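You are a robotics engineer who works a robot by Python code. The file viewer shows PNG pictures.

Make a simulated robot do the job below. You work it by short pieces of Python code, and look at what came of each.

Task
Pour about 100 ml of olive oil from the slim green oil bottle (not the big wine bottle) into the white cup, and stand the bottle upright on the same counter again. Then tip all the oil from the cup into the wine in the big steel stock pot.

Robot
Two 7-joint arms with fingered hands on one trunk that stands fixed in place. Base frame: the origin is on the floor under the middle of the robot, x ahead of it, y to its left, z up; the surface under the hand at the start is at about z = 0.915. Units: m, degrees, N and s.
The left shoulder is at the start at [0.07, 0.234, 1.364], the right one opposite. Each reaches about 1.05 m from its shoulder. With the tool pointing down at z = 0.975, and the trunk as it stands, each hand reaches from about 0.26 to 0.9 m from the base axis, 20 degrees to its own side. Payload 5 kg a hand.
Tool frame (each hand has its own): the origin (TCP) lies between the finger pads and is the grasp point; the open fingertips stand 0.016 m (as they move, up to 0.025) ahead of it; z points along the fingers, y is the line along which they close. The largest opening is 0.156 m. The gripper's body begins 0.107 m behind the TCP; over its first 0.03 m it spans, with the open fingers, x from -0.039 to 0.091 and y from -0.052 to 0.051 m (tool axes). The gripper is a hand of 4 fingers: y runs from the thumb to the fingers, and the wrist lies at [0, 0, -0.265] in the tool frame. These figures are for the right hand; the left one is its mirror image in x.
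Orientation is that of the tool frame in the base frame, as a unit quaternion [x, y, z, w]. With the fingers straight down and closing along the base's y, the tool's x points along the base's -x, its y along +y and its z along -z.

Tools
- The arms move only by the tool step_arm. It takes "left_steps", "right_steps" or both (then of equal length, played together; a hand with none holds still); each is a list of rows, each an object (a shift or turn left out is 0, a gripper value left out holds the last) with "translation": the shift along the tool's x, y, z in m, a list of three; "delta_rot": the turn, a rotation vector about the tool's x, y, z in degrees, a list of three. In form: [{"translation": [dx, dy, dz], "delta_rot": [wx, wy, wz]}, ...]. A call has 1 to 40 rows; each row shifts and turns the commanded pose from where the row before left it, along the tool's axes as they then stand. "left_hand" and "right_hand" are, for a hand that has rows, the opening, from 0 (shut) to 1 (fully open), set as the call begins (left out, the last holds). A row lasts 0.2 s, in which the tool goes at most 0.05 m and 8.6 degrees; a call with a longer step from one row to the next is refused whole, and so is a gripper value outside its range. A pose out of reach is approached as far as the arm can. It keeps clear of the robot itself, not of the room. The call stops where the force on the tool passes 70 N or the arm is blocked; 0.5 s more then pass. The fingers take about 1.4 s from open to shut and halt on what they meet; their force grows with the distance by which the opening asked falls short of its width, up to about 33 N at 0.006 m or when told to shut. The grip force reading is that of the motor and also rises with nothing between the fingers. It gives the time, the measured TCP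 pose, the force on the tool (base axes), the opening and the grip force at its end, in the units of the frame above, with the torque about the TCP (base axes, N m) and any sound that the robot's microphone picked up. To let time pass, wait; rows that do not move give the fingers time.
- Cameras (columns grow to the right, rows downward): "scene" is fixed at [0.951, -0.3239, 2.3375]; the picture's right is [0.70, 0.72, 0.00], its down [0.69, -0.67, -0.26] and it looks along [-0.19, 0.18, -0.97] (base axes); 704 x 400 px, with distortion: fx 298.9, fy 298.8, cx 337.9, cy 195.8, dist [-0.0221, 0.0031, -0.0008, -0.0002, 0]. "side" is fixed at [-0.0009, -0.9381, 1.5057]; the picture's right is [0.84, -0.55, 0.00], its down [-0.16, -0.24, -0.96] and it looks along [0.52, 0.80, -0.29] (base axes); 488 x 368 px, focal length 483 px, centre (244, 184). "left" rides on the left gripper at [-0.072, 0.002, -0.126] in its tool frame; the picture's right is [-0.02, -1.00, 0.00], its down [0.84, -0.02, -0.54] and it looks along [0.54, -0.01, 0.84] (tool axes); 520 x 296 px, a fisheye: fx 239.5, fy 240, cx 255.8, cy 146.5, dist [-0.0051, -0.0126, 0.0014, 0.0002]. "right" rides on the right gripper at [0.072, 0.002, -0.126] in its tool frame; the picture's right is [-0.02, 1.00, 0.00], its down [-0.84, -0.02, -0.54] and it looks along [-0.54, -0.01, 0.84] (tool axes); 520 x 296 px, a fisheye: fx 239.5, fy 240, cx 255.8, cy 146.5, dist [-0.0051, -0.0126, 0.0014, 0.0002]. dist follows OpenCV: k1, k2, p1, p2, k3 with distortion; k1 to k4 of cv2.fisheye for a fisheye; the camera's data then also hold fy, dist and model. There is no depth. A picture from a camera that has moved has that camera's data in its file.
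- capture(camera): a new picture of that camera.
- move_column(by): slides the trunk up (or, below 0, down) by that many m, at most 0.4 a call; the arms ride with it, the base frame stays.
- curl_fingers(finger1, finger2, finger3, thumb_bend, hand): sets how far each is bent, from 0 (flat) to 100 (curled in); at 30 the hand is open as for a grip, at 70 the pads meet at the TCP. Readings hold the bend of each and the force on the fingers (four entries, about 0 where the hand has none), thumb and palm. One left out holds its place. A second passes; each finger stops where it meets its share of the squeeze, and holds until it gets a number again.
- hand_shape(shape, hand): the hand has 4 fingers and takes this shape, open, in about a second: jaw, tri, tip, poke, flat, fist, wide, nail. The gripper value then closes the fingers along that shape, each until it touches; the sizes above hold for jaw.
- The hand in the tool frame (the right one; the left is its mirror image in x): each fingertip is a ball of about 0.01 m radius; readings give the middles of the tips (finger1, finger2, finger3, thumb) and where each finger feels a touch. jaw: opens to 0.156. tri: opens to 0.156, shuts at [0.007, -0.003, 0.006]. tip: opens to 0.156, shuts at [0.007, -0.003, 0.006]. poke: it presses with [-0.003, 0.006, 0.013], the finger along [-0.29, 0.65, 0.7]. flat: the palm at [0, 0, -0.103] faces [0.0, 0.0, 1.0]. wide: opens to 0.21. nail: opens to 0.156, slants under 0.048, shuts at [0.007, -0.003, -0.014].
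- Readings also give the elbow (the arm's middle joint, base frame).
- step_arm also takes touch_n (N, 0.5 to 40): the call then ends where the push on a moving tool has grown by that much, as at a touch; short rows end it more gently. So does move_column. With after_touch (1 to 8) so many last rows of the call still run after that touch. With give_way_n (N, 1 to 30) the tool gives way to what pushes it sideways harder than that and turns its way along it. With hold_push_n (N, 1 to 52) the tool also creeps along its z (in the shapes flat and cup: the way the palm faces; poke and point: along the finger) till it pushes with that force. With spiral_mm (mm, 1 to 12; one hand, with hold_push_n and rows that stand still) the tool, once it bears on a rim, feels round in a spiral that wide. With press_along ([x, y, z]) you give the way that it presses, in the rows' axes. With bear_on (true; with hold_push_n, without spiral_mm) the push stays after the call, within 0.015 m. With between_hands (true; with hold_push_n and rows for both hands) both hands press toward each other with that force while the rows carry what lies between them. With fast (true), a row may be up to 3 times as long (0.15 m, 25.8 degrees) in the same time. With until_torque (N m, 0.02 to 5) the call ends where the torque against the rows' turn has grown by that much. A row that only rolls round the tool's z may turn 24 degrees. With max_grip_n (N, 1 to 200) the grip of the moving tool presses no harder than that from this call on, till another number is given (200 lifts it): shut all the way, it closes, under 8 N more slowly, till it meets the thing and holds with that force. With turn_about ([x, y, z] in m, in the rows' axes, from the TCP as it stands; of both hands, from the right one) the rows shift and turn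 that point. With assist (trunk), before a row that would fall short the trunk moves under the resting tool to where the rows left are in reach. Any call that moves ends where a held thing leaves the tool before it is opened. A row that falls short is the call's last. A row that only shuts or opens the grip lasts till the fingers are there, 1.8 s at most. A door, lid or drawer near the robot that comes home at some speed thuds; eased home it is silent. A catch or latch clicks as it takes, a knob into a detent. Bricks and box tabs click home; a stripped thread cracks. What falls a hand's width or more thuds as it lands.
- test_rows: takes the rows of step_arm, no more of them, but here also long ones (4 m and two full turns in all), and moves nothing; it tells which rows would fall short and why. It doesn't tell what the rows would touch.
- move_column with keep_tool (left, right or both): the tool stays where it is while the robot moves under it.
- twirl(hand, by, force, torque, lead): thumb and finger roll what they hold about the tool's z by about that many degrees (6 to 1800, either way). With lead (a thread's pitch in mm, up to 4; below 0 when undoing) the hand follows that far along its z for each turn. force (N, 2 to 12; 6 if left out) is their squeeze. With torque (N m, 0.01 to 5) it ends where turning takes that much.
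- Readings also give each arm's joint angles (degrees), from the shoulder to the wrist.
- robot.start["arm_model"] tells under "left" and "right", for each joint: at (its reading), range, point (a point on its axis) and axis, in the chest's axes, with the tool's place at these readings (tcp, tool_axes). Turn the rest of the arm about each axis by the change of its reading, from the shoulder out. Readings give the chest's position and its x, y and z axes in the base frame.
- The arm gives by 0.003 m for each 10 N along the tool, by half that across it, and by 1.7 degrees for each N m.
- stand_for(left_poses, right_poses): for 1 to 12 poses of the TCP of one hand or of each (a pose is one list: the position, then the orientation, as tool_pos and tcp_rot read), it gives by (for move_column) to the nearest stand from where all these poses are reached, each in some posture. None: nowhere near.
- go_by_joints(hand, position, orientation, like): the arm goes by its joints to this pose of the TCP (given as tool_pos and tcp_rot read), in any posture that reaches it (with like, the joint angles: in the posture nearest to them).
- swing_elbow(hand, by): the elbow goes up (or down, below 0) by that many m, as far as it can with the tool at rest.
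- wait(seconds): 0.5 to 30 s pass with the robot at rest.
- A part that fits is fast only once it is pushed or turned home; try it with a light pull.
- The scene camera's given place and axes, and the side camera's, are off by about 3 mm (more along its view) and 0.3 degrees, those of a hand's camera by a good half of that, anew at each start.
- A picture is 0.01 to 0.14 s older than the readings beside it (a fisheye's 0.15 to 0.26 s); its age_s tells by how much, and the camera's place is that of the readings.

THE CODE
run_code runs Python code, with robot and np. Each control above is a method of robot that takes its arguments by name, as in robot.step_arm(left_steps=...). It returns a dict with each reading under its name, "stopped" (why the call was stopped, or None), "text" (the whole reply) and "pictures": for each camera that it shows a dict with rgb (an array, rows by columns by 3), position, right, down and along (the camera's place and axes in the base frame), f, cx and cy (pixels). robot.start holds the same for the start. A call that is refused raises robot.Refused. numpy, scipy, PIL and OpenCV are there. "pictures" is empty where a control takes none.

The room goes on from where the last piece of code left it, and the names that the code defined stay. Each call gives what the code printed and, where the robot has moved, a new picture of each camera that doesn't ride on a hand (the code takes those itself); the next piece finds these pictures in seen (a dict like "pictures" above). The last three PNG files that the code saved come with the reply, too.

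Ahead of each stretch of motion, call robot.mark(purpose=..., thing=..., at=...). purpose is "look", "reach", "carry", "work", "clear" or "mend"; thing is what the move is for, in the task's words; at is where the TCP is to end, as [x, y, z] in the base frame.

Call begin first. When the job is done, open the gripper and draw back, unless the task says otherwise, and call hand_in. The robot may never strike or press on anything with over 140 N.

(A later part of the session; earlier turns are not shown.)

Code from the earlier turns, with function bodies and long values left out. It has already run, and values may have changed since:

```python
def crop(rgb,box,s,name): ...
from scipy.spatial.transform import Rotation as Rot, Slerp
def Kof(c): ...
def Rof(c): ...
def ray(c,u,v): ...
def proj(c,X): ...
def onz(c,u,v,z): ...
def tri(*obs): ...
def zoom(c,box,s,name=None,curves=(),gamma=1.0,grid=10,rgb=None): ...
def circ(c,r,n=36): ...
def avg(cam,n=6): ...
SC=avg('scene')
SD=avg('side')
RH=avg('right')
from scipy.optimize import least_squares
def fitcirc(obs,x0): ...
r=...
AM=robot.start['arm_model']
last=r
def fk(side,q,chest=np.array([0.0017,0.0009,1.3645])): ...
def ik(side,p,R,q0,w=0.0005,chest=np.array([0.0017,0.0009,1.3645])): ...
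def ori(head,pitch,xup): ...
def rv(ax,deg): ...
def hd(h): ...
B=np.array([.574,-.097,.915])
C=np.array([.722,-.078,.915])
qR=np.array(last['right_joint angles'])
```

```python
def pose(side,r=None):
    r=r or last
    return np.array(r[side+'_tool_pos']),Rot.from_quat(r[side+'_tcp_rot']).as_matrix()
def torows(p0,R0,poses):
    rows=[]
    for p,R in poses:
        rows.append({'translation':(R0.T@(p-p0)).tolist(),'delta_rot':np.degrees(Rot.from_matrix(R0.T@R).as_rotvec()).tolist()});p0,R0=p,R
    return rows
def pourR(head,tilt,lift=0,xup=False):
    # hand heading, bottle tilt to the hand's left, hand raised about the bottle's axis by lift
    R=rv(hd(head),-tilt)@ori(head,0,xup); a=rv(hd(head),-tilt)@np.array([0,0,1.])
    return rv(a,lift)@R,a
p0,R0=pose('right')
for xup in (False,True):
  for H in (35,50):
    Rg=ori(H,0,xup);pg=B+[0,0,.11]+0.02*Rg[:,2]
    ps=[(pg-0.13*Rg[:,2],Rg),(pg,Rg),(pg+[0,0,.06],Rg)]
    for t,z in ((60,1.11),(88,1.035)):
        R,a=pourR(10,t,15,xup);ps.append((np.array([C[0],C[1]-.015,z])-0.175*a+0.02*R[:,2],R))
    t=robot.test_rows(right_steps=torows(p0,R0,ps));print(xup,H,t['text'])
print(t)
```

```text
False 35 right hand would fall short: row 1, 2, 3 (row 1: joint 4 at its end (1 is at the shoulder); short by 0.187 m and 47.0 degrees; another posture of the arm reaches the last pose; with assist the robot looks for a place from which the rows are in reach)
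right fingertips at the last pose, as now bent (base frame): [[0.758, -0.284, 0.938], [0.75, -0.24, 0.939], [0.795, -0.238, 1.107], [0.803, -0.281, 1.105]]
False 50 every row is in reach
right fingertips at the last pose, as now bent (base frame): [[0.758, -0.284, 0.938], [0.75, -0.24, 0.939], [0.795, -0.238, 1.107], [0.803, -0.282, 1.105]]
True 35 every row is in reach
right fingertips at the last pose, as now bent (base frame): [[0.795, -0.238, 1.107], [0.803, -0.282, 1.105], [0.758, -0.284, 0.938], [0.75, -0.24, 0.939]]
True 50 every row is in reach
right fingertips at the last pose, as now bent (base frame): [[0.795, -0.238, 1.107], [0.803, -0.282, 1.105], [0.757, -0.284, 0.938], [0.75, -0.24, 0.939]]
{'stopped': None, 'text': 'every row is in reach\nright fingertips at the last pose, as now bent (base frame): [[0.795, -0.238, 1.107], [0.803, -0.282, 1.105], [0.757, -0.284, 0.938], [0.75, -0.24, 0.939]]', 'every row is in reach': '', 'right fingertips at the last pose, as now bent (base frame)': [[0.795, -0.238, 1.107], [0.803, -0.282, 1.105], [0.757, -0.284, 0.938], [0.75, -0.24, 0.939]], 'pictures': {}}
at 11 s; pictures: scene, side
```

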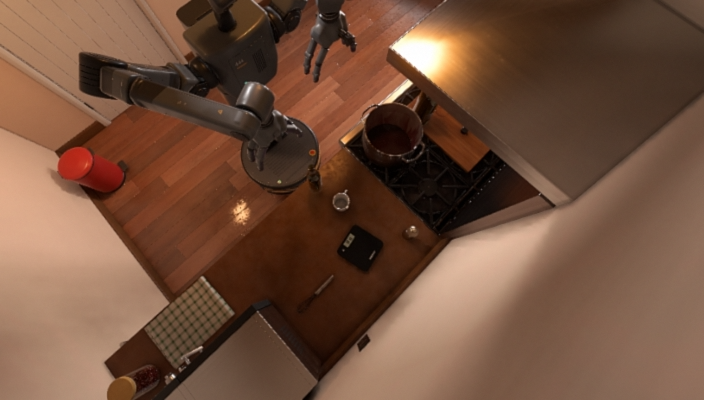

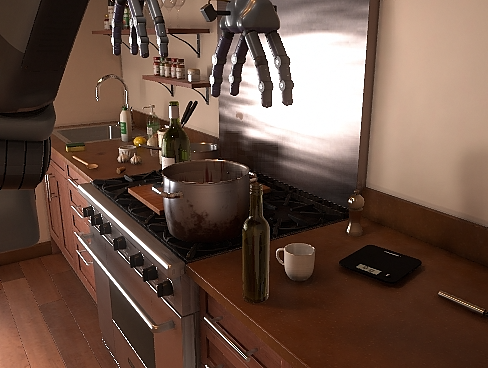

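```python
H=50;Rg=ori(H,0,False);pg=B+[0,0,.117]+0.02*Rg[:,2];pre=pg-0.13*Rg[:,2]+[0,0,.02]
seq=[(pre,Rg),(pg,Rg),(pg+[0,0,.06],Rg)]
for t,z in ((60,1.11),(75,1.06),(88,1.035)):
    R,a=pourR(10,t,15,False);seq.append((np.array([C[0],C[1]-.015,z])-0.168*a+0.02*R[:,2],R))
def follow(side,q,seq,n=6,verbose=True):
    p0,R0,_=fk(side,q)
    for p,R in seq:
        sl=Slerp([0,1],Rot.from_matrix([R0,R]));em=0
        for s in np.linspace(0,1,n+1)[1:]:
            q,e=ik(side,p0+(p-p0)*s,sl(s).as_matrix(),q);em=max(em,e)
        if verbose: print('  ',q.round(),round(em,3),'elbow',fk(side,q)[2][3].round(2),'wrist',fk(side,q)[2][5].round(2))
        p0,R0=p,R
    return q
print('direct');follow('right',qR,seq,12)
for q0 in ([-30,20,0,110,0,50,-40],[-30,50,0,110,-30,70,0],[-20,70,0,110,-60,70,40]):
    q,e=ik('right',pre,Rg,q0);print(q0,q.round(),e);follow('right',q,seq)
    for s in np.linspace(0,1,7):
        p,R,pts=fk('right',qR+(q-qR)*s);print('     path',p.round(2),R[:,2].round(2),pts[3].round(2))
```

```text
direct
   [  92.   92. -147.  131.   54.   38.  -95.] 0.018 elbow [ 0.08 -0.58  1.34] wrist [ 0.33 -0.38  1.05]
   [  87.   65. -136.  124.   89.   42. -115.] 0.0 elbow [ 0.24 -0.54  1.33] wrist [ 0.42 -0.28  1.03]
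   [  94.   72. -135.  131.   91.   34. -116.] 0.0 elbow [ 0.2  -0.56  1.35] wrist [ 0.42 -0.28  1.09]
   [ 105.   50. -147.  106.  130.   43. -172.] 0.293 elbow [ 0.31 -0.49  1.4 ] wrist [ 0.53 -0.34  1.06]
   [ 103.   53. -147.  101.  115.   38. -172.] 0.586 elbow [ 0.3  -0.5   1.39] wrist [ 0.55 -0.38  1.06]
   [ 106.   57. -147.  100.  102.   29. -172.] 0.839 elbow [ 0.28 -0.52  1.39] wrist [ 0.57 -0.41  1.09]
[-30, 20, 0, 110, 0, 50, -40] [-42.  48.  -0. 120. -21.  33. -39.] 0.00043989687967835685
   [-42.  48.  -0. 120. -21.  33. -39.] 0.0 elbow [-0.06 -0.49  1.17] wrist [ 0.33 -0.38  1.05]
   [-15.  42. -24. 110. -26.  22. -36.] 0.0 elbow [ 0.03 -0.46  1.1 ] wrist [ 0.42 -0.28  1.03]
   [-14.  48. -23. 118. -25.  17. -30.] 0.0 elbow [ 0.04 -0.49  1.12] wrist [ 0.42 -0.28  1.09]
   [ 12.  52. -38.  97. -47. -11. -50.] 0.0 elbow [ 0.14 -0.5   1.14] wrist [ 0.52 -0.31  1.08]
   [ 17.  56. -46.  96. -47. -17. -59.] 0.0 elbow [ 0.16 -0.51  1.16] wrist [ 0.52 -0.31  1.08]
   [ 23.  60. -54.  99. -41. -24. -73.] 0.0 elbow [ 0.17 -0.52  1.19] wrist [ 0.52 -0.3   1.09]
     path [ 0.51 -0.17  1.4 ] [ 0.  0. -1.] [ 0.15 -0.41  1.66]
     path [ 0.53 -0.19  1.34] [-0.04  0.35 -0.94] [ 0.16 -0.49  1.58]
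     path [ 0.54 -0.2   1.27] [-0.02  0.64 -0.77] [ 0.15 -0.55  1.49]
     path [ 0.54 -0.2   1.21] [ 0.07  0.84 -0.54] [ 0.12 -0.58  1.4 ]
     path [ 0.53 -0.2   1.15] [ 0.23  0.93 -0.3 ] [ 0.07 -0.58  1.3 ]
     path [ 0.52 -0.19  1.1 ] [ 0.43  0.89 -0.11] [ 0.01 -0.55  1.22]
     path [ 0.5  -0.18  1.05] [0.64 0.77 0.  ] [-0.06 -0.49  1.17]
[-30, 50, 0, 110, -30, 70, 0] [-38.  32.   5. 116. -46.  42. -20.] 0.0004386122426133315
   [-38.  32.   5. 116. -46.  42. -20.] 0.0 elbow [-0.09 -0.42  1.11] wrist [ 0.33 -0.38  1.05]
   [-18.  29. -13. 107. -53.  31. -16.] 0.0 elbow [ 0.01 -0.4   1.06] wrist [ 0.42 -0.28  1.03]
   [-17.  36. -13. 114. -54.  27.  -8.] 0.0 elbow [ 0.02 -0.43  1.08] wrist [ 0.42 -0.28  1.09]
   [   2.   37.  -11.   95. -120.   14.    7.] 0.002 elbow [ 0.12 -0.44  1.08] wrist [ 0.52 -0.31  1.08]
   [   2.   36.   -9.   96. -133.   17.    3.] 0.0 elbow [ 0.11 -0.43  1.08] wrist [ 0.52 -0.31  1.08]
   [   1.   33.   -5.  100. -145.   21.    0.] 0.0 elbow [ 0.11 -0.42  1.07] wrist [ 0.52 -0.3   1.09]
     path [ 0.51 -0.17  1.4 ] [ 0.  0. -1.] [ 0.15 -0.41  1.66]
     path [ 0.53 -0.21  1.34] [-0.01  0.32 -0.95] [ 0.16 -0.5   1.57]
     path [ 0.54 -0.24  1.27] [ 0.03  0.6  -0.8 ] [ 0.14 -0.56  1.47]
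     path [ 0.54 -0.24  1.2 ] [ 0.12  0.79 -0.6 ] [ 0.1  -0.58  1.36]
     path [ 0.53 -0.23  1.13] [ 0.26  0.89 -0.37] [ 0.05 -0.57  1.25]
     path [ 0.51 -0.2   1.08] [ 0.44  0.88 -0.16] [-0.02 -0.51  1.17]
     path [ 0.5  -0.18  1.05] [0.64 0.77 0.  ] [-0.09 -0.42  1.11]
[-20, 70, 0, 110, -60, 70, 40] [-35.  21.  10. 115. -59.  50. -12.] 0.0008581534755934124
   [-35.  21.  10. 115. -59.  50. -12.] 0.0 elbow [-0.09 -0.37  1.08] wrist [ 0.33 -0.38  1.05]
   [-19.  18.  -6. 105. -68.  40.  -9.] 0.0 elbow [-0.   -0.34  1.04] wrist [ 0.42 -0.28  1.03]
   [-18.  24.  -5. 112. -71.  37.   2.] 0.0 elbow [ 0.   -0.37  1.05] wrist [ 0.42 -0.28  1.09]
   [   1.   30.   -6.   95. -117.   18.   -4.] 0.0 elbow [ 0.11 -0.4   1.06] wrist [ 0.52 -0.31  1.08]
   [   0.   30.   -5.   96. -128.   19.   -7.] 0.0 elbow [ 0.11 -0.41  1.06] wrist [ 0.52 -0.31  1.08]
   [   0.   28.   -2.   99. -141.   23.   -9.] 0.0 elbow [ 0.11 -0.4   1.05] wrist [ 0.52 -0.3   1.09]
     path [ 0.51 -0.17  1.4 ] [ 0.  0. -1.] [ 0.15 -0.41  1.66]
     path [ 0.53 -0.23  1.35] [ 0.01  0.31 -0.95] [ 0.15 -0.51  1.57]
     path [ 0.54 -0.26  1.27] [ 0.05  0.58 -0.81] [ 0.13 -0.57  1.45]
     path [ 0.53 -0.26  1.19] [ 0.14  0.77 -0.62] [ 0.09 -0.58  1.33]
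     path [ 0.52 -0.24  1.13] [ 0.27  0.88 -0.39] [ 0.03 -0.55  1.22]
     path [ 0.51 -0.21  1.08] [ 0.45  0.88 -0.18] [-0.03 -0.47  1.13]
     path [ 0.5  -0.18  1.05] [ 0.64  0.77 -0.  ] [-0.09 -0.37  1.08]
at 11 s; pictures: none, as the robot has not moved
```

```python
pre=pg-0.145*Rg[:,2]+[0,0,.01]
qpre,e=ik('right',pre,Rg,[-38,32,5,116,-46,42,-20]);print(qpre,e)
robot.mark(purpose='reach',thing='slim green oil bottle',at=pg.round(3).tolist())
last=robot.go_by_joints(hand='right',position=pre.tolist(),orientation=Rot.from_matrix(Rg).as_quat().tolist(),like=qpre.tolist())
print(last['text'])
import time;time.sleep(.3)
R1=avg('right',4)
bc=[circ([B[0],B[1],z],r_) for z,r_ in((.915,.03),(1.09,.03),(1.2,.014))]
zoom(R1,(0,0,520,296),3,'a.png',curves=bc+[circ([C[0],C[1],.998],.04)],grid=20,gamma=.7)
```

```text
[-39.9439  31.2626   6.6514 115.2313 -45.1698  44.2399 -21.526 ] 3.593839015302362e-05
Traceback (most recent call last):
  File "code8", line 5, in <module>
    last=robot.go_by_joints(hand='right',position=pre.tolist(),orientation=Rot.from_matrix(Rg).as_quat().tolist(),like=qpre.tolist())
Refused: it found no way there; nothing moved
at 11 s; pictures: scene, side
```

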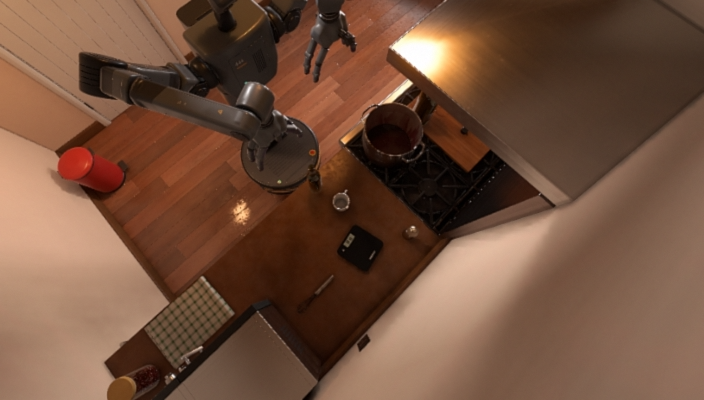

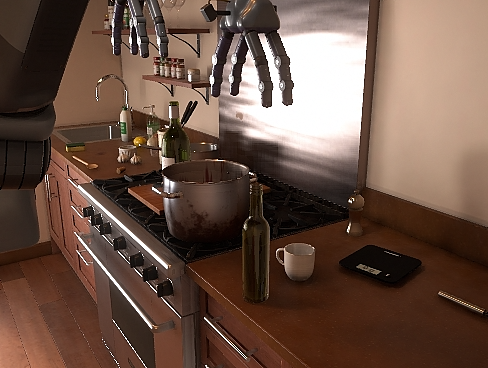

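```python
def path(p0,R0,way,vmax=0.035,wmax=6.5,ease=True):
    # smooth path through waypoints [(p,R)], sampled into rows
    from scipy.interpolate import PchipInterpolator
    from scipy.spatial.transform import RotationSpline
    Ps=np.array([p0]+[w[0] for w in way]);Rs=Rot.from_matrix([R0]+[w[1] for w in way])
    d=[max(np.linalg.norm(Ps[i+1]-Ps[i])/vmax,np.degrees((Rs[i].inv()*Rs[i+1]).magnitude())/wmax,1e-3) for i in range(len(way))]
    T=np.r_[0,np.cumsum(d)];fp=PchipInterpolator(T,Ps)
    Q=Rs.as_quat()
    for i in range(1,len(Q)):
        if Q[i]@Q[i-1]<0:Q[i]*=-1
    fq=PchipInterpolator(T,Q)
    return lambda s:(fp(s*T[-1]),Rot.from_quat(fq(s*T[-1])).as_matrix()),T[-1]
def prof(n,a=3,b=3):
    v=np.array([min(1,(i+.7)/a if a else 1,(n-i-.3)/b if b else 1) for i in range(n)]);return np.cumsum(v)/v.sum()
def sample(p0,R0,way,vmax=0.035,wmax=6.0,n=None,a=3,b=3):
    f,T=path(p0,R0,way,vmax,wmax);n=n or int(np.ceil(T+(a+b)/2-.5))
    return [f(s) for s in prof(n,a,b)]
def chk(rows): return len(rows),round(max(np.linalg.norm(x['translation']) for x in rows),3),round(max(np.linalg.norm(x['delta_rot']) for x in rows),1)
p0,R0=pose('right')
slm=Slerp([0,1],Rot.from_matrix([R0,Rg]))
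way=[(np.array([.50,-.27,1.24]),slm(.55).as_matrix()),(pre,Rg)]
ps=sample(p0,R0,way);rows=torows(p0,R0,ps);print(chk(rows))
print(robot.test_rows(right_steps=torows(p0,R0,ps+seq[1:]))['text'])
print(robot.stand_for(right_poses=[list(p)+list(Rot.from_matrix(R).as_quat()) for p,R in [(pre,Rg)]+seq[1:]])['text'])
```

```text
(20, np.float64(0.031), np.float64(6.0))
every row is in reach
right fingertips at the last pose, as now bent (base frame): [[0.756, -0.277, 0.938], [0.749, -0.233, 0.939], [0.794, -0.231, 1.107], [0.802, -0.275, 1.105]]
by: 0.0
at 11 s; pictures: scene, side
```

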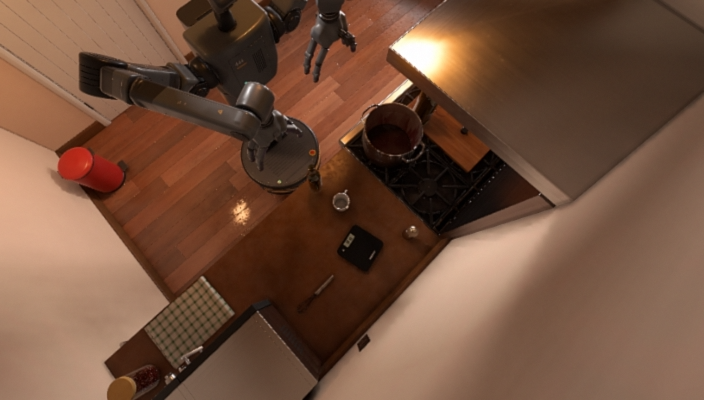

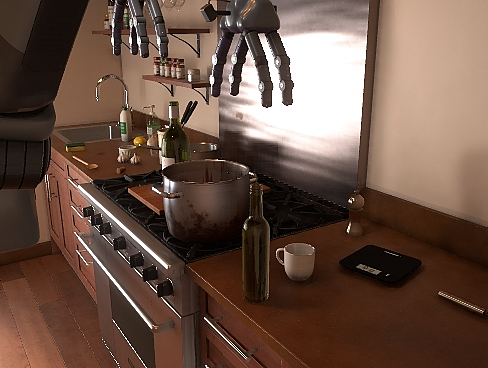

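```python
import time
def show(r,sides=('left','right')):
    print('t',r['clock'],'stopped',r['stopped'])
    for s in sides:
        print(s,r[s+'_tool_pos'],r[s+'_tcp_rot'],'w',r[s+'_width'],'gf',r[s+'_gripper_force'],'F',r[s+'_wrist_force'],r.get(s+'_mean force'),'T',r[s+'_wrist_torque'],'\n   q',r[s+'_joint angles'],'elbow',r[s+'_elbow'],'ff',r[s+'_finger forces'])
    print('chest',r['chest position'])
robot.mark(purpose='reach',thing='slim green oil bottle',at=pg.round(3).tolist())
last=robot.step_arm(right_steps=rows);show(last)
cmdR=ps[-1]
time.sleep(.3)
R1=avg('right',4)
bc=[circ([B[0],B[1],z],r_) for z,r_ in((.915,.03),(1.09,.03),(1.2,.014))]
zoom(R1,(0,0,520,296),3,'a.png',curves=bc+[circ([C[0],C[1],.998],.04)],grid=20,gamma=.7)
```

```text
t 15.7 stopped None
left [0.4253, 0.1571, 1.4761] [0.0, 1.0, 0.001, 0.001] w 0.156 gf 0.1 F [-0.4, 0.5, -0.1] None T [0.0, 0.01, -0.02] 
   q [-3.9, 141.4, 36.0, 101.2, -33.3, 98.8, -54.6] elbow [0.115, 0.4396, 1.6476] ff [0.0, 0.0, 0.0, 0.1, 0.0, 0.0]
right [0.4928, -0.1933, 1.0414] [-0.296, 0.641, 0.299, 0.642] w 0.1561 gf 0.0 F [0.1, -0.1, -0.5] None T [0.03, -0.03, 0.0] 
   q [-29.2, 0.1, 21.1, 112.4, -77.7, 69.4, -5.2] elbow [-0.0722, -0.2459, 1.0447] ff [0.0, 0.0, 0.0, 0.0, 0.1, 0.0]
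chest [0.0016, 0.0008, 1.3649]
at 16 s; pictures: scene, side, a.png
```

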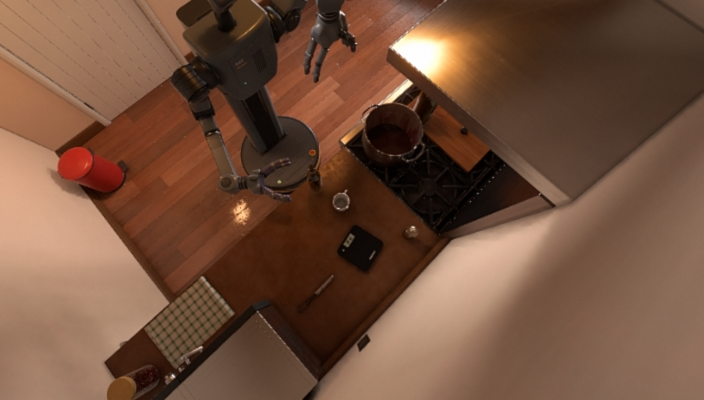

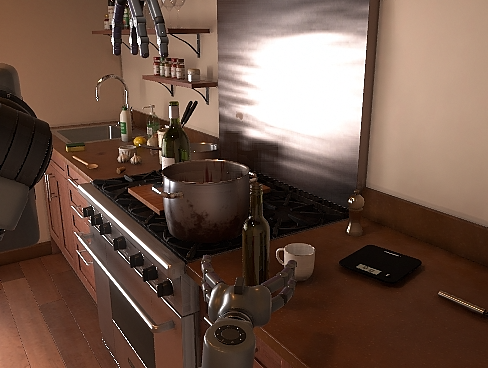

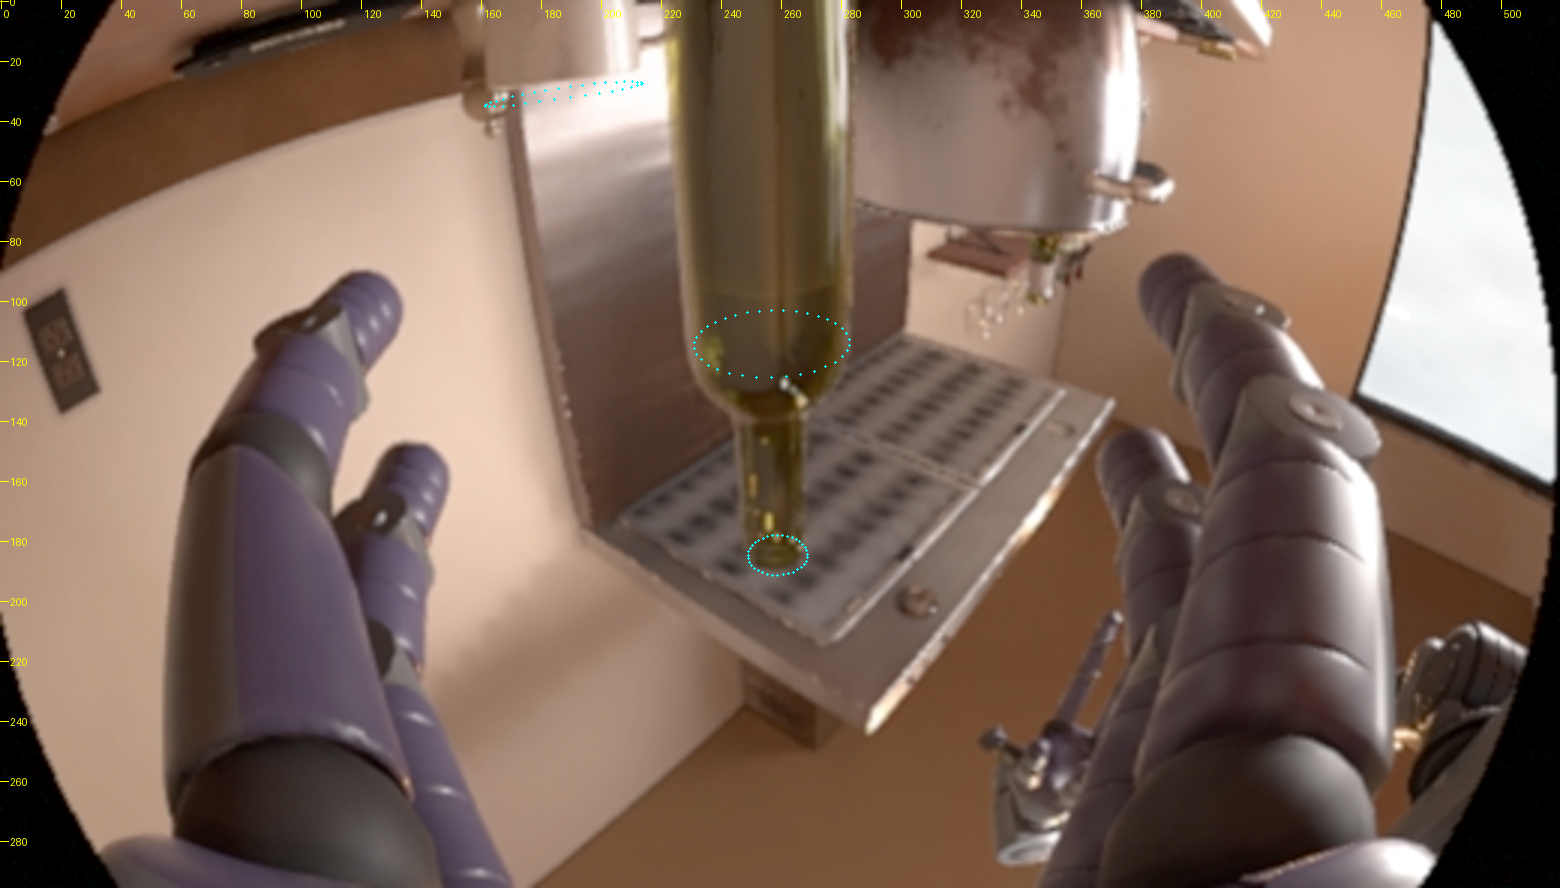

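```python
zoom(R1,(215,80,295,200),8,'a.png',gamma=.7)
zoom(R1,(150,0,295,50),9,'b.png',gamma=1.0)
print('top',tri((R1,257.3,183),(RH,306,101.5)))
for v,(ul,ur) in {10:(222,284.5),60:(224,283.5),110:(227.5,281.5),160:(245.3,267.7)}.items():
    o,d1=ray(R1,ul,v);o,d2=ray(R1,ur,v);dm=d1+d2;dm/=np.linalg.norm(dm)
    s=((B-o)[:2]@dm[:2])/(dm[:2]@dm[:2]);X=o+s*dm
    a=np.arctan2(d1[1],d1[0])-np.arctan2(d2[1],d2[0]);print(v,X,'r',np.linalg.norm((X-o)[:2])*np.sin(abs(a)/2))
```

```text
top (array([ 0.5729, -0.1   ,  1.1943]), [0.0008, 0.0008])
10 [ 0.5742 -0.0972  0.973 ] r 0.031061027170568804
60 [ 0.5751 -0.0979  1.0269] r 0.031219840299780345
110 [ 0.5758 -0.0986  1.0858] r 0.03089644987717475
160 [ 0.5755 -0.0983  1.157 ] r 0.014579565138371388
at 16 s; pictures: a.png, b.png
```

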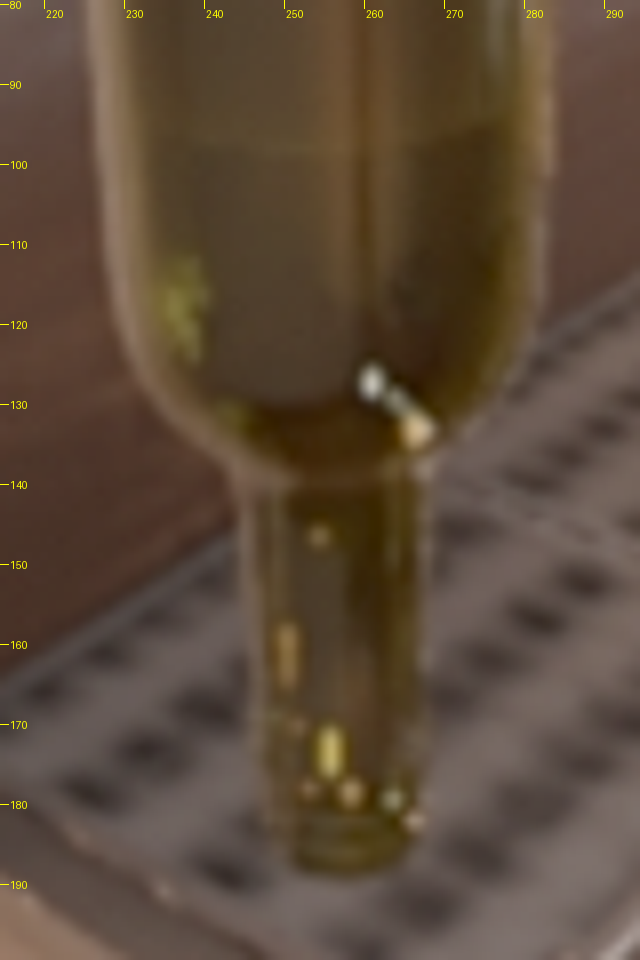

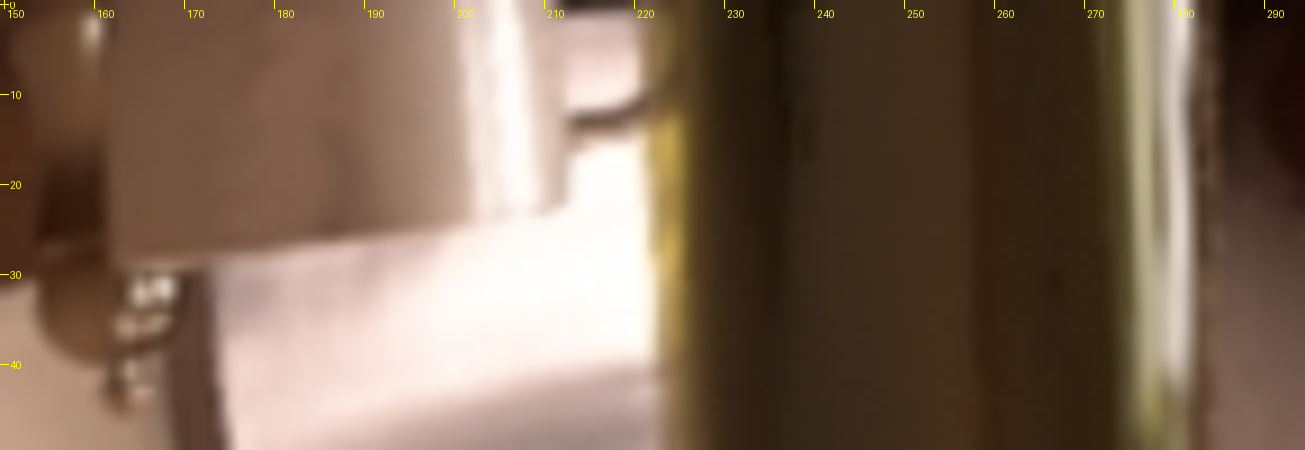

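```python
B=np.array([.5745,-.0985,.915])
pg=B+[0,0,.115]+0.015*Rg[:,2]
ps=sample(*cmdR,[(pg,Rg)],vmax=0.025,a=2,b=3);rows=torows(*cmdR,ps);print(chk(rows))
robot.mark(purpose='reach',thing='slim green oil bottle',at=pg.round(3).tolist())
last=robot.step_arm(right_steps=rows,right_hand=0.65);cmdR=ps[-1];show(last,['right'])
if last['stopped'] is None:
    last=robot.step_arm(right_steps=[{}],right_hand=0.0);print(last['text'])
R2=avg('right',3)
bc=[circ([B[0],B[1],z],r_) for z,r_ in((1.06,.0275),(1.09,.0305),(1.193,.014))]
zoom(R2,(0,0,520,296),3,'a.png',curves=bc,grid=20,gamma=.7)
```

```text
(8, np.float64(0.024), np.float64(0.0))
t 17.7 stopped None
right [0.5836, -0.0862, 1.0289] [-0.296, 0.642, 0.3, 0.64] w 0.0999 gf 0.0 F [-0.4, -0.1, 0.2] None T [0.03, 0.0, 0.0] 
   q [-17.6, -2.8, 8.4, 104.4, -88.0, 58.8, -3.8] elbow [-0.0059, -0.2218, 1.0192] ff [0.0, 0.0, 0.1, 0.0, 0.1, 0.1]
chest [0.0016, 0.0011, 1.3645]
clock: 20.4
left_tool_pos: [0.4243, 0.1579, 1.4768]
left_tcp_rot: [0.0, 1.0, 0.001, 0.001]
left_wrist_force: [-0.9, 0.6, 0.0]
left_mean force: [-0.16, 0.14, 0.02]
left_wrist_torque: [0.01, -0.01, 0.05]
left_width: 0.156
left_gripper_force: 0.1
left_shape: jaw
left_bend: [30.0, 30.0, 30.0, 30.0]
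left_finger forces: [0.0, 0.1, 0.1, 0.1, 0.0, 0.0]
left_fingertips: [[-0.0218, 0.0879, 0.0059], [0.022, 0.0878, 0.0066], [0.0211, -0.0878, 0.0056], [-0.022, -0.0883, 0.0067]]
left_joint angles: [-3.9, 141.5, 36.0, 101.1, -33.3, 98.9, -54.6]
left_elbow: [0.1177, 0.4373, 1.6514]
right_tool_pos: [0.5845, -0.085, 1.0314]
right_tcp_rot: [-0.296, 0.642, 0.299, 0.641]
right_wrist_force: [2.1, 1.8, 1.6]
right_mean force: [0.52, 0.05, 0.36]
right_wrist_torque: [-0.02, -0.02, 0.0]
right_width: 0.0361
right_gripper_force: 33.0
right_shape: jaw
right_bend: [67.0, 69.0, 68.0, 59.0]
right_finger forces: [3.4, 0.0, 0.0, 0.1, 3.5, 0.0]
right_fingertips: [[0.0227, 0.0176, 0.0029], [-0.0218, 0.0141, 0.0018], [-0.0223, -0.0163, 0.0017], [0.0218, -0.025, 0.0042]]
right_touch: [[0.0236, 0.0207, -0.0079], -, -, [0.0229, -0.028, -0.0153]]
right_joint angles: [-17.6, -2.8, 8.4, 104.5, -88.1, 58.7, -3.6]
right_elbow: [-0.0059, -0.2218, 1.0192]
right joints allow a turn about the tool's z of: [280.0, -160.0]
trunk travel left (down, up): [-0.75, 0.19]
chest position: [0.0017, 0.0014, 1.3646]
chest axes: [[1.0, 0.0002, -0.0001], [-0.0002, 1.0, -0.0004], [0.0001, 0.0004, 1.0]]
at 20 s; pictures: scene, side, a.png
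```

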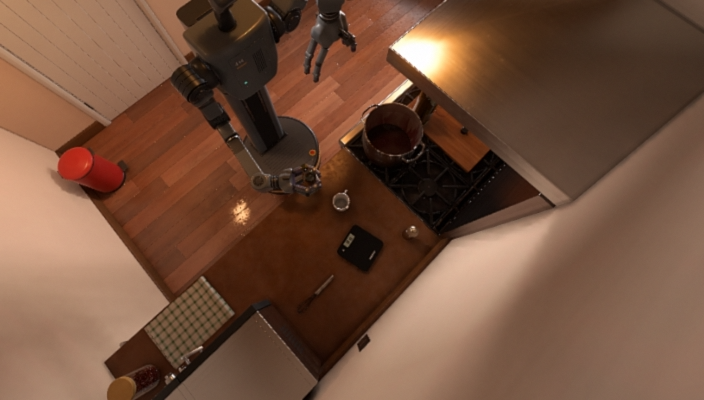

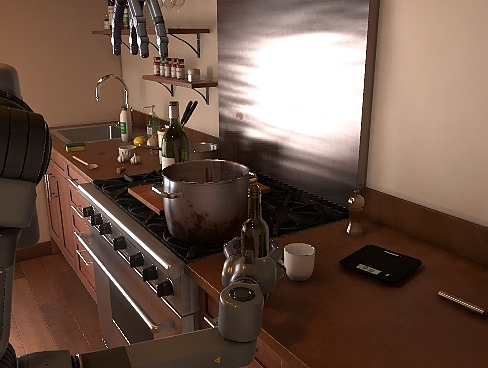

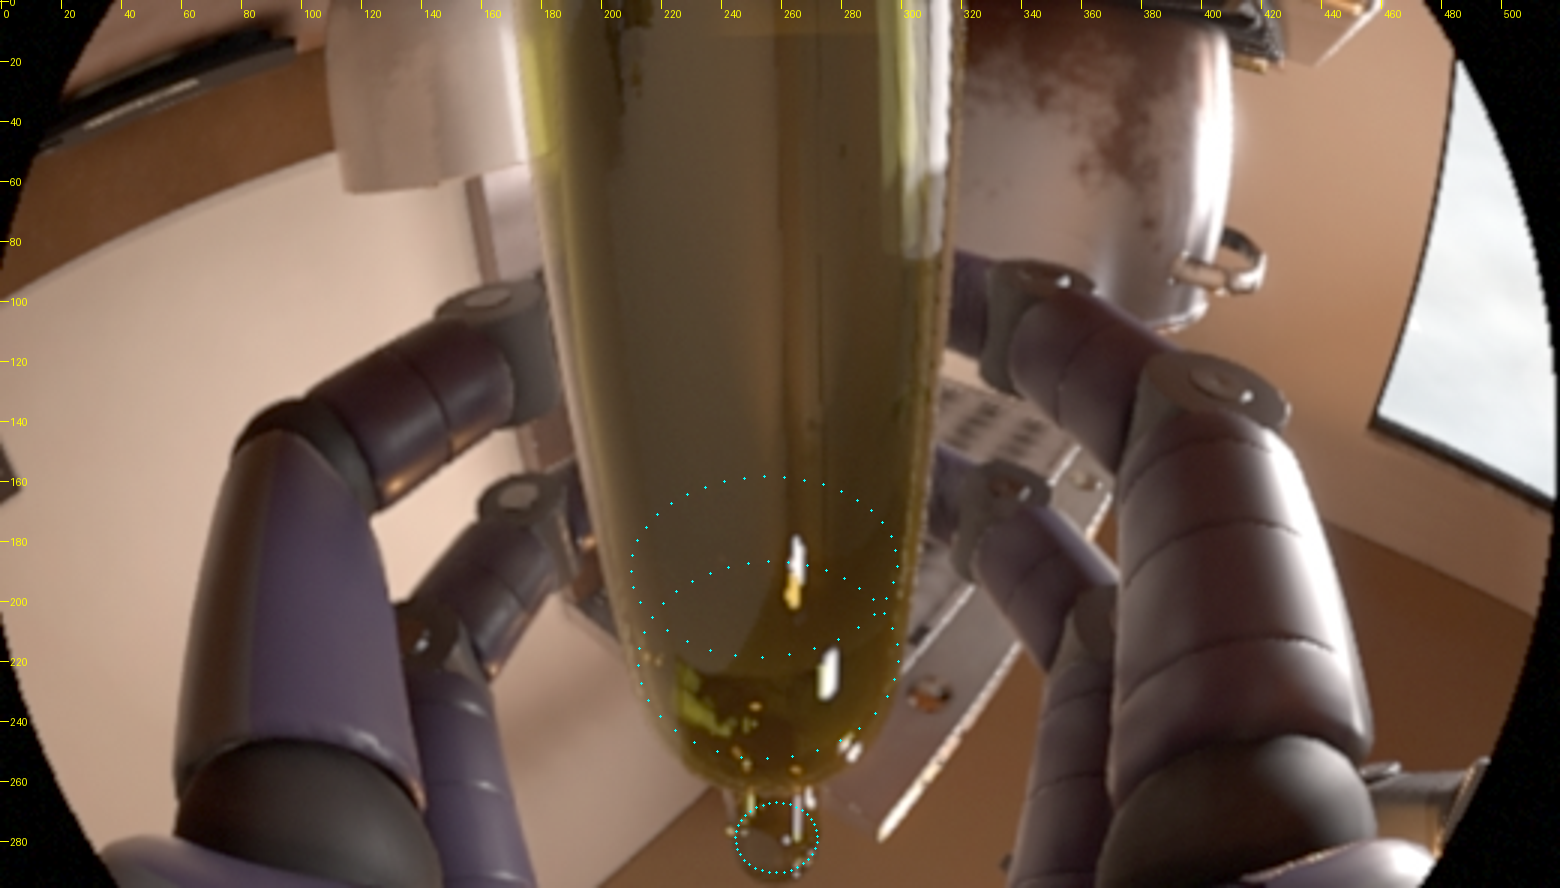

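```python
last=robot.wait(seconds=1.0)
print('\n'.join(l for l in last['text'].split('\n') if l.startswith('right')))
R2=avg('right',3);S2=avg('side',3)
zoom(R2,(0,0,520,296),3,'a.png',curves=bc,grid=20,gamma=.7)
zoom(S2,(190,170,330,340),6,'b.png',gamma=.6)
```

```text
right_tool_pos: [0.5822, -0.0869, 1.0288]
right_tcp_rot: [-0.297, 0.641, 0.299, 0.641]
right_wrist_force: [0.3, -0.1, -0.4]
right_mean force: [-0.16, -0.44, -0.06]
right_wrist_torque: [0.0, -0.03, -0.01]
right_width: 0.0143
right_gripper_force: 27.3
right_shape: jaw
right_bend: [75.0, 72.0, 72.0, 66.0]
right_finger forces: [0.2, 0.9, 0.1, 0.0, 0.4, 0.7]
right_fingertips: [[0.022, 0.0001, -0.0002], [-0.0217, 0.0064, 0.002], [-0.0232, -0.0073, 0.0022], [0.0225, -0.0131, 0.0031]]
right_touch: [-, [-0.0229, 0.0293, -0.0778], -, [0.0252, -0.0217, -0.0258]]
right_joint angles: [-17.8, -2.9, 8.4, 104.6, -88.0, 58.7, -3.8]
right_elbow: [-0.0063, -0.2208, 1.0216]
at 21 s; pictures: scene, side, a.png, b.png
```

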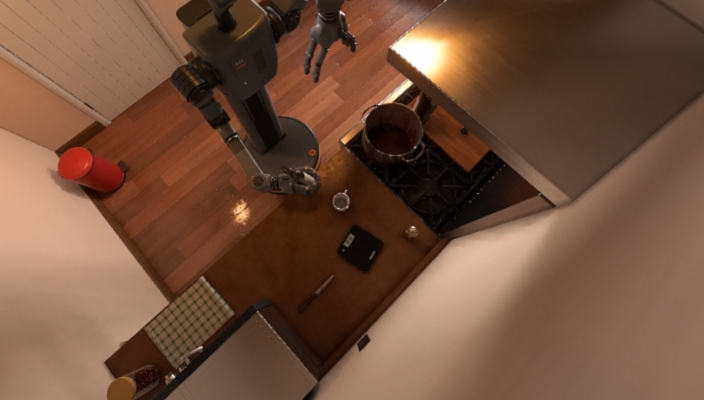

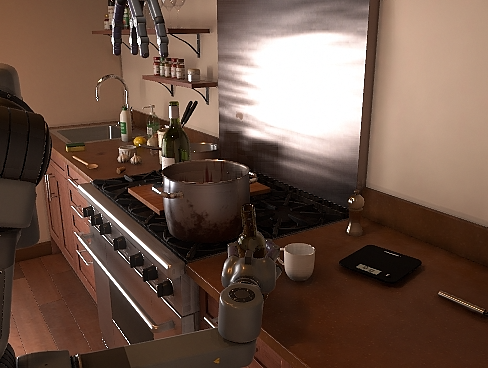

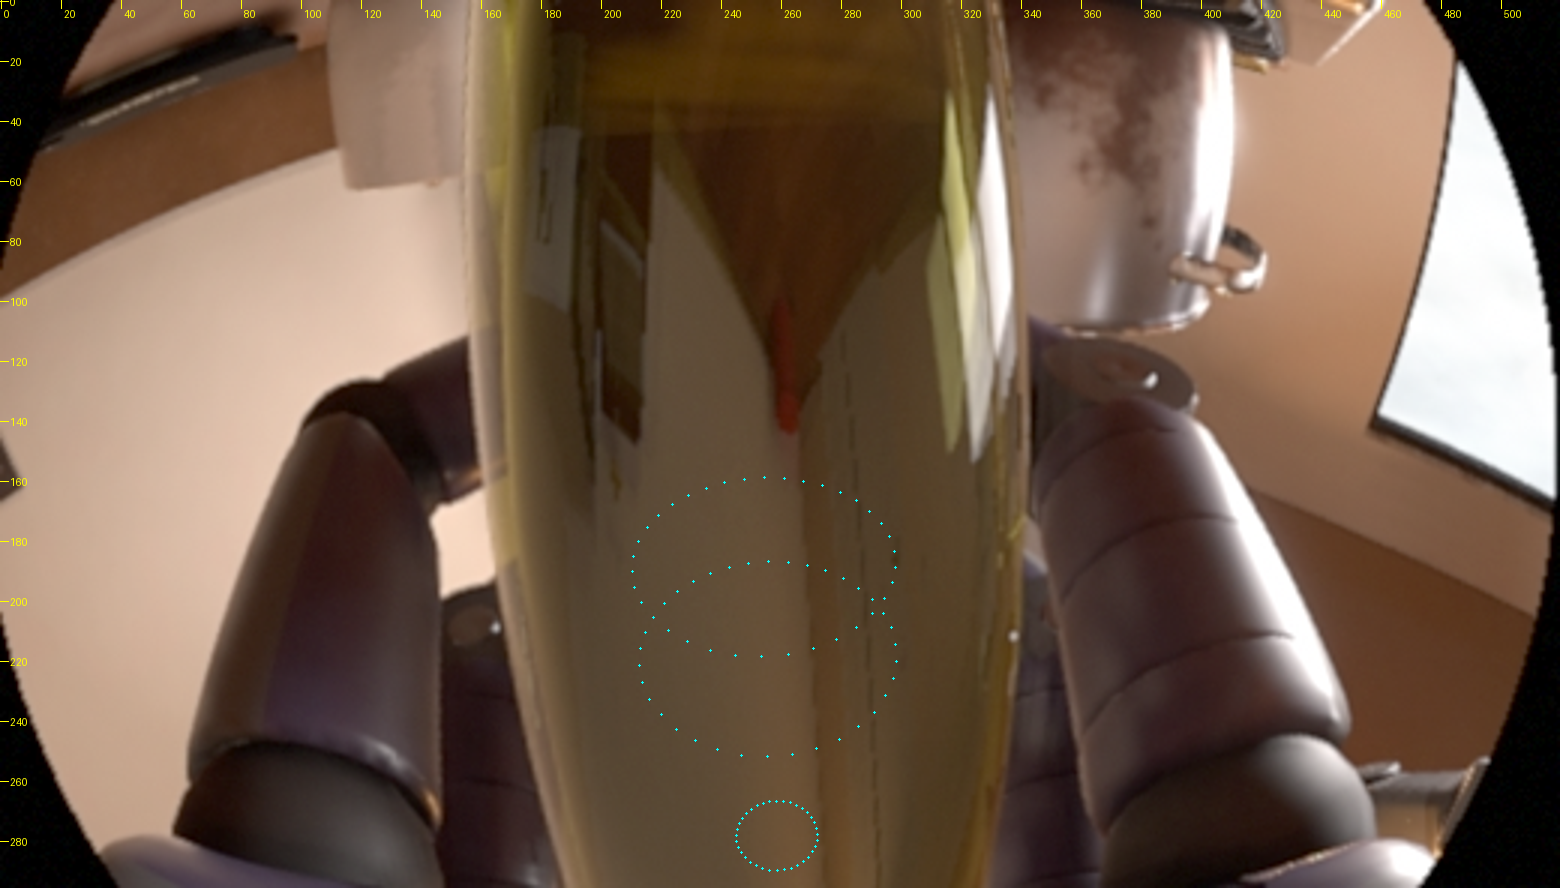

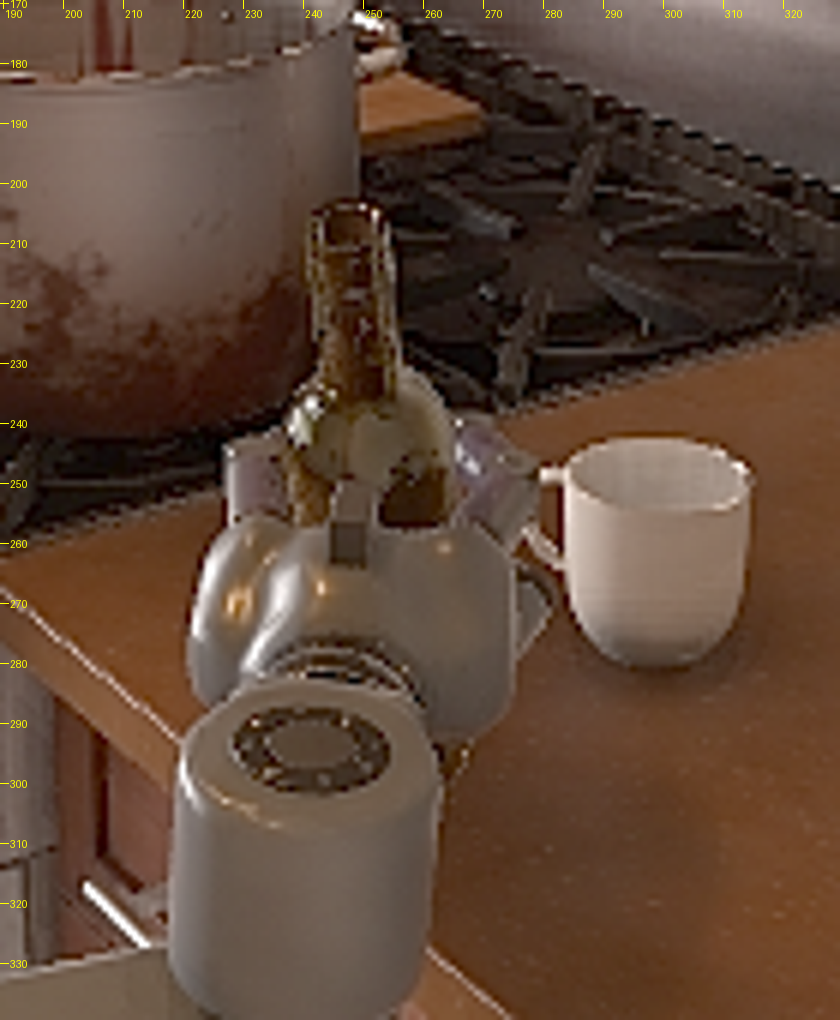

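```python
R2b=R2
def intool(c,u,v,x,p,R):
    o,d=ray(c,u,v);o=R.T@(o-p);d=R.T@d;return o+d*(x-o[0])/d[0]
pR1=np.array([0.4928,-0.1933,1.0414]);RR1=Rot.from_quat([-0.296,0.641,0.299,0.642]).as_matrix()
pR2,RR2=pose('right')
for xx in (0.034,):
    print('open PIP',intool(R1,438,136.5,xx,pR1,RR1),'DIP',intool(R1,414,102,xx-.002,pR1,RR1),'tip',intool(R1,392,96,.022,pR1,RR1))
    print('open far DIP',intool(R1,393,166,-.012,pR1,RR1))
    print('b67 PIP',intool(R2,406,127,xx,pR2,RR2),'DIP',intool(R2,347,92,xx-.002,pR2,RR2),'far DIP',intool(R2,338,163,-.012,pR2,RR2))
    print('b59 th DIP',intool(R2,163,99.5,xx-.002,pR2,RR2),'far b68 DIP',intool(R2,170,164,-.012,pR2,RR2),'PIP',intool(R2,139,212,-.01,pR2,RR2))
    print('b75 PIP',intool(R2,376,124,xx,pR2,RR2),'far b72 PIP',intool(R2,158,208,-.01,pR2,RR2))
# bottle axis from silhouette
def fitaxis(c,pts,p,R,r=.0305,x0=(0,-.05,0,.3)):
    def res(x):
        out=[]
        a=np.array([1,x[2],x[3]]);a/=np.linalg.norm(a);q=np.array([0,x[0],x[1]])
        for u,v in pts:
            o,d=ray(c,u,v);o=R.T@(o-p);d=R.T@d;n=np.cross(a,d);n/=np.linalg.norm(n);out.append(abs((o-q)@n)-r)
        return np.array(out)*1000
    s=least_squares(res,x0);return s.x,s.fun.round(1)
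x,f=fitaxis(R2,[(154.5,20),(155.5,100),(162,180),(181,280),(333,20),(342,100),(342,180),(332,280)],pR2,RR2);print(x,f,np.degrees(np.arctan(x[2:])))
a=RR2@np.array([1,x[2],x[3]]);a/=np.linalg.norm(a);q=pR2+RR2@np.array([0,x[0],x[1]]);base=q+a*(.915+.009-q[2])/a[2];print('base',base,'top',base-a*.278,proj(S2,base-a*.278))
```

```text
open PIP [ 0.034   0.0658 -0.0676] DIP [ 0.032   0.0795 -0.0311] tip [0.022  0.0872 0.0022]
open far DIP [-0.012   0.0827 -0.0254]
b67 PIP [ 0.034   0.0551 -0.0601] DIP [ 0.032   0.0451 -0.0215] far DIP [-0.012   0.0478 -0.0192]
b59 th DIP [ 0.032  -0.0422 -0.0254] far b68 DIP [-0.012  -0.0511 -0.0168] PIP [-0.01   -0.0552 -0.0576]
b75 PIP [ 0.034   0.043  -0.0581] far b72 PIP [-0.01   -0.0459 -0.0542]
[-0.     -0.0691 -0.0273  0.4706] [ 0.2 -0.3 -0.1  0.1 -0.3  0.3  0.2 -0.2] [-1.5611 25.2015]
base [ 0.5715 -0.1036  0.924 ] top [ 0.4903 -0.1903  1.1753] [[244.9827 212.6929]]
at 21 s; pictures: none, as the robot has not moved
```

```python
def rt(r,side='right'):
    print('t',r['clock'],'stopped',r['stopped']);print('\n'.join(l for l in r['text'].split('\n') if l.startswith(side) or 'sound' in l or 'heard' in l))
pg2=B+[0,0,.115]+0.056*Rg[:,2]
ps=sample(*cmdR,[(pg2,Rg)],vmax=0.006,a=2,b=3);rows=torows(*cmdR,ps)+[{},{}];print(chk(rows[:-2]))
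robot.mark(purpose='mend',thing='slim green oil bottle',at=pg2.round(3).tolist())
last=robot.step_arm(right_steps=rows);cmdR=ps[-1];rt(last)
time.sleep(.3)
R3=avg('right',3);S3=avg('side',3)
zoom(R3,(0,0,520,296),3,'a.png',curves=bc,grid=20,gamma=.7)
zoom(S3,(190,170,330,340),6,'b.png',gamma=.6)
```

```text
(9, np.float64(0.006), np.float64(0.0))
t 22.6 stopped stopped in row 4 (right hand): the held thing left the tool; the commanded pose is now the measured one
right_tool_pos: [0.5888, -0.0781, 1.0294]
right_tcp_rot: [-0.296, 0.643, 0.299, 0.64]
right_wrist_force: [-1.4, 0.0, -0.8]
right_wrist_torque: [0.0, -0.04, 0.0]
right_width: 0.0109
right_gripper_force: 33.2
right_shape: jaw
right_bend: [75.0, 72.0, 72.0, 66.0]
right_finger forces: [0.0, 1.3, 1.1, 0.0, 0.0, 0.1]
right_fingertips: [[0.0218, -0.0013, 0.0003], [-0.0219, 0.0048, 0.0028], [-0.0222, -0.0068, 0.0023], [0.0226, -0.012, 0.0041]]
right_touch: [-, [-0.0227, 0.0301, -0.0759], [-0.0228, -0.0298, -0.0771], -]
right_joint angles: [-16.7, -3.5, 7.9, 103.9, -89.2, 58.4, -3.4]
right_elbow: [-0.0015, -0.2188, 1.0222]
right joints allow a turn about the tool's z of: [180.0, -160.0]
at 24 s; pictures: scene, side, a.png, b.png
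```

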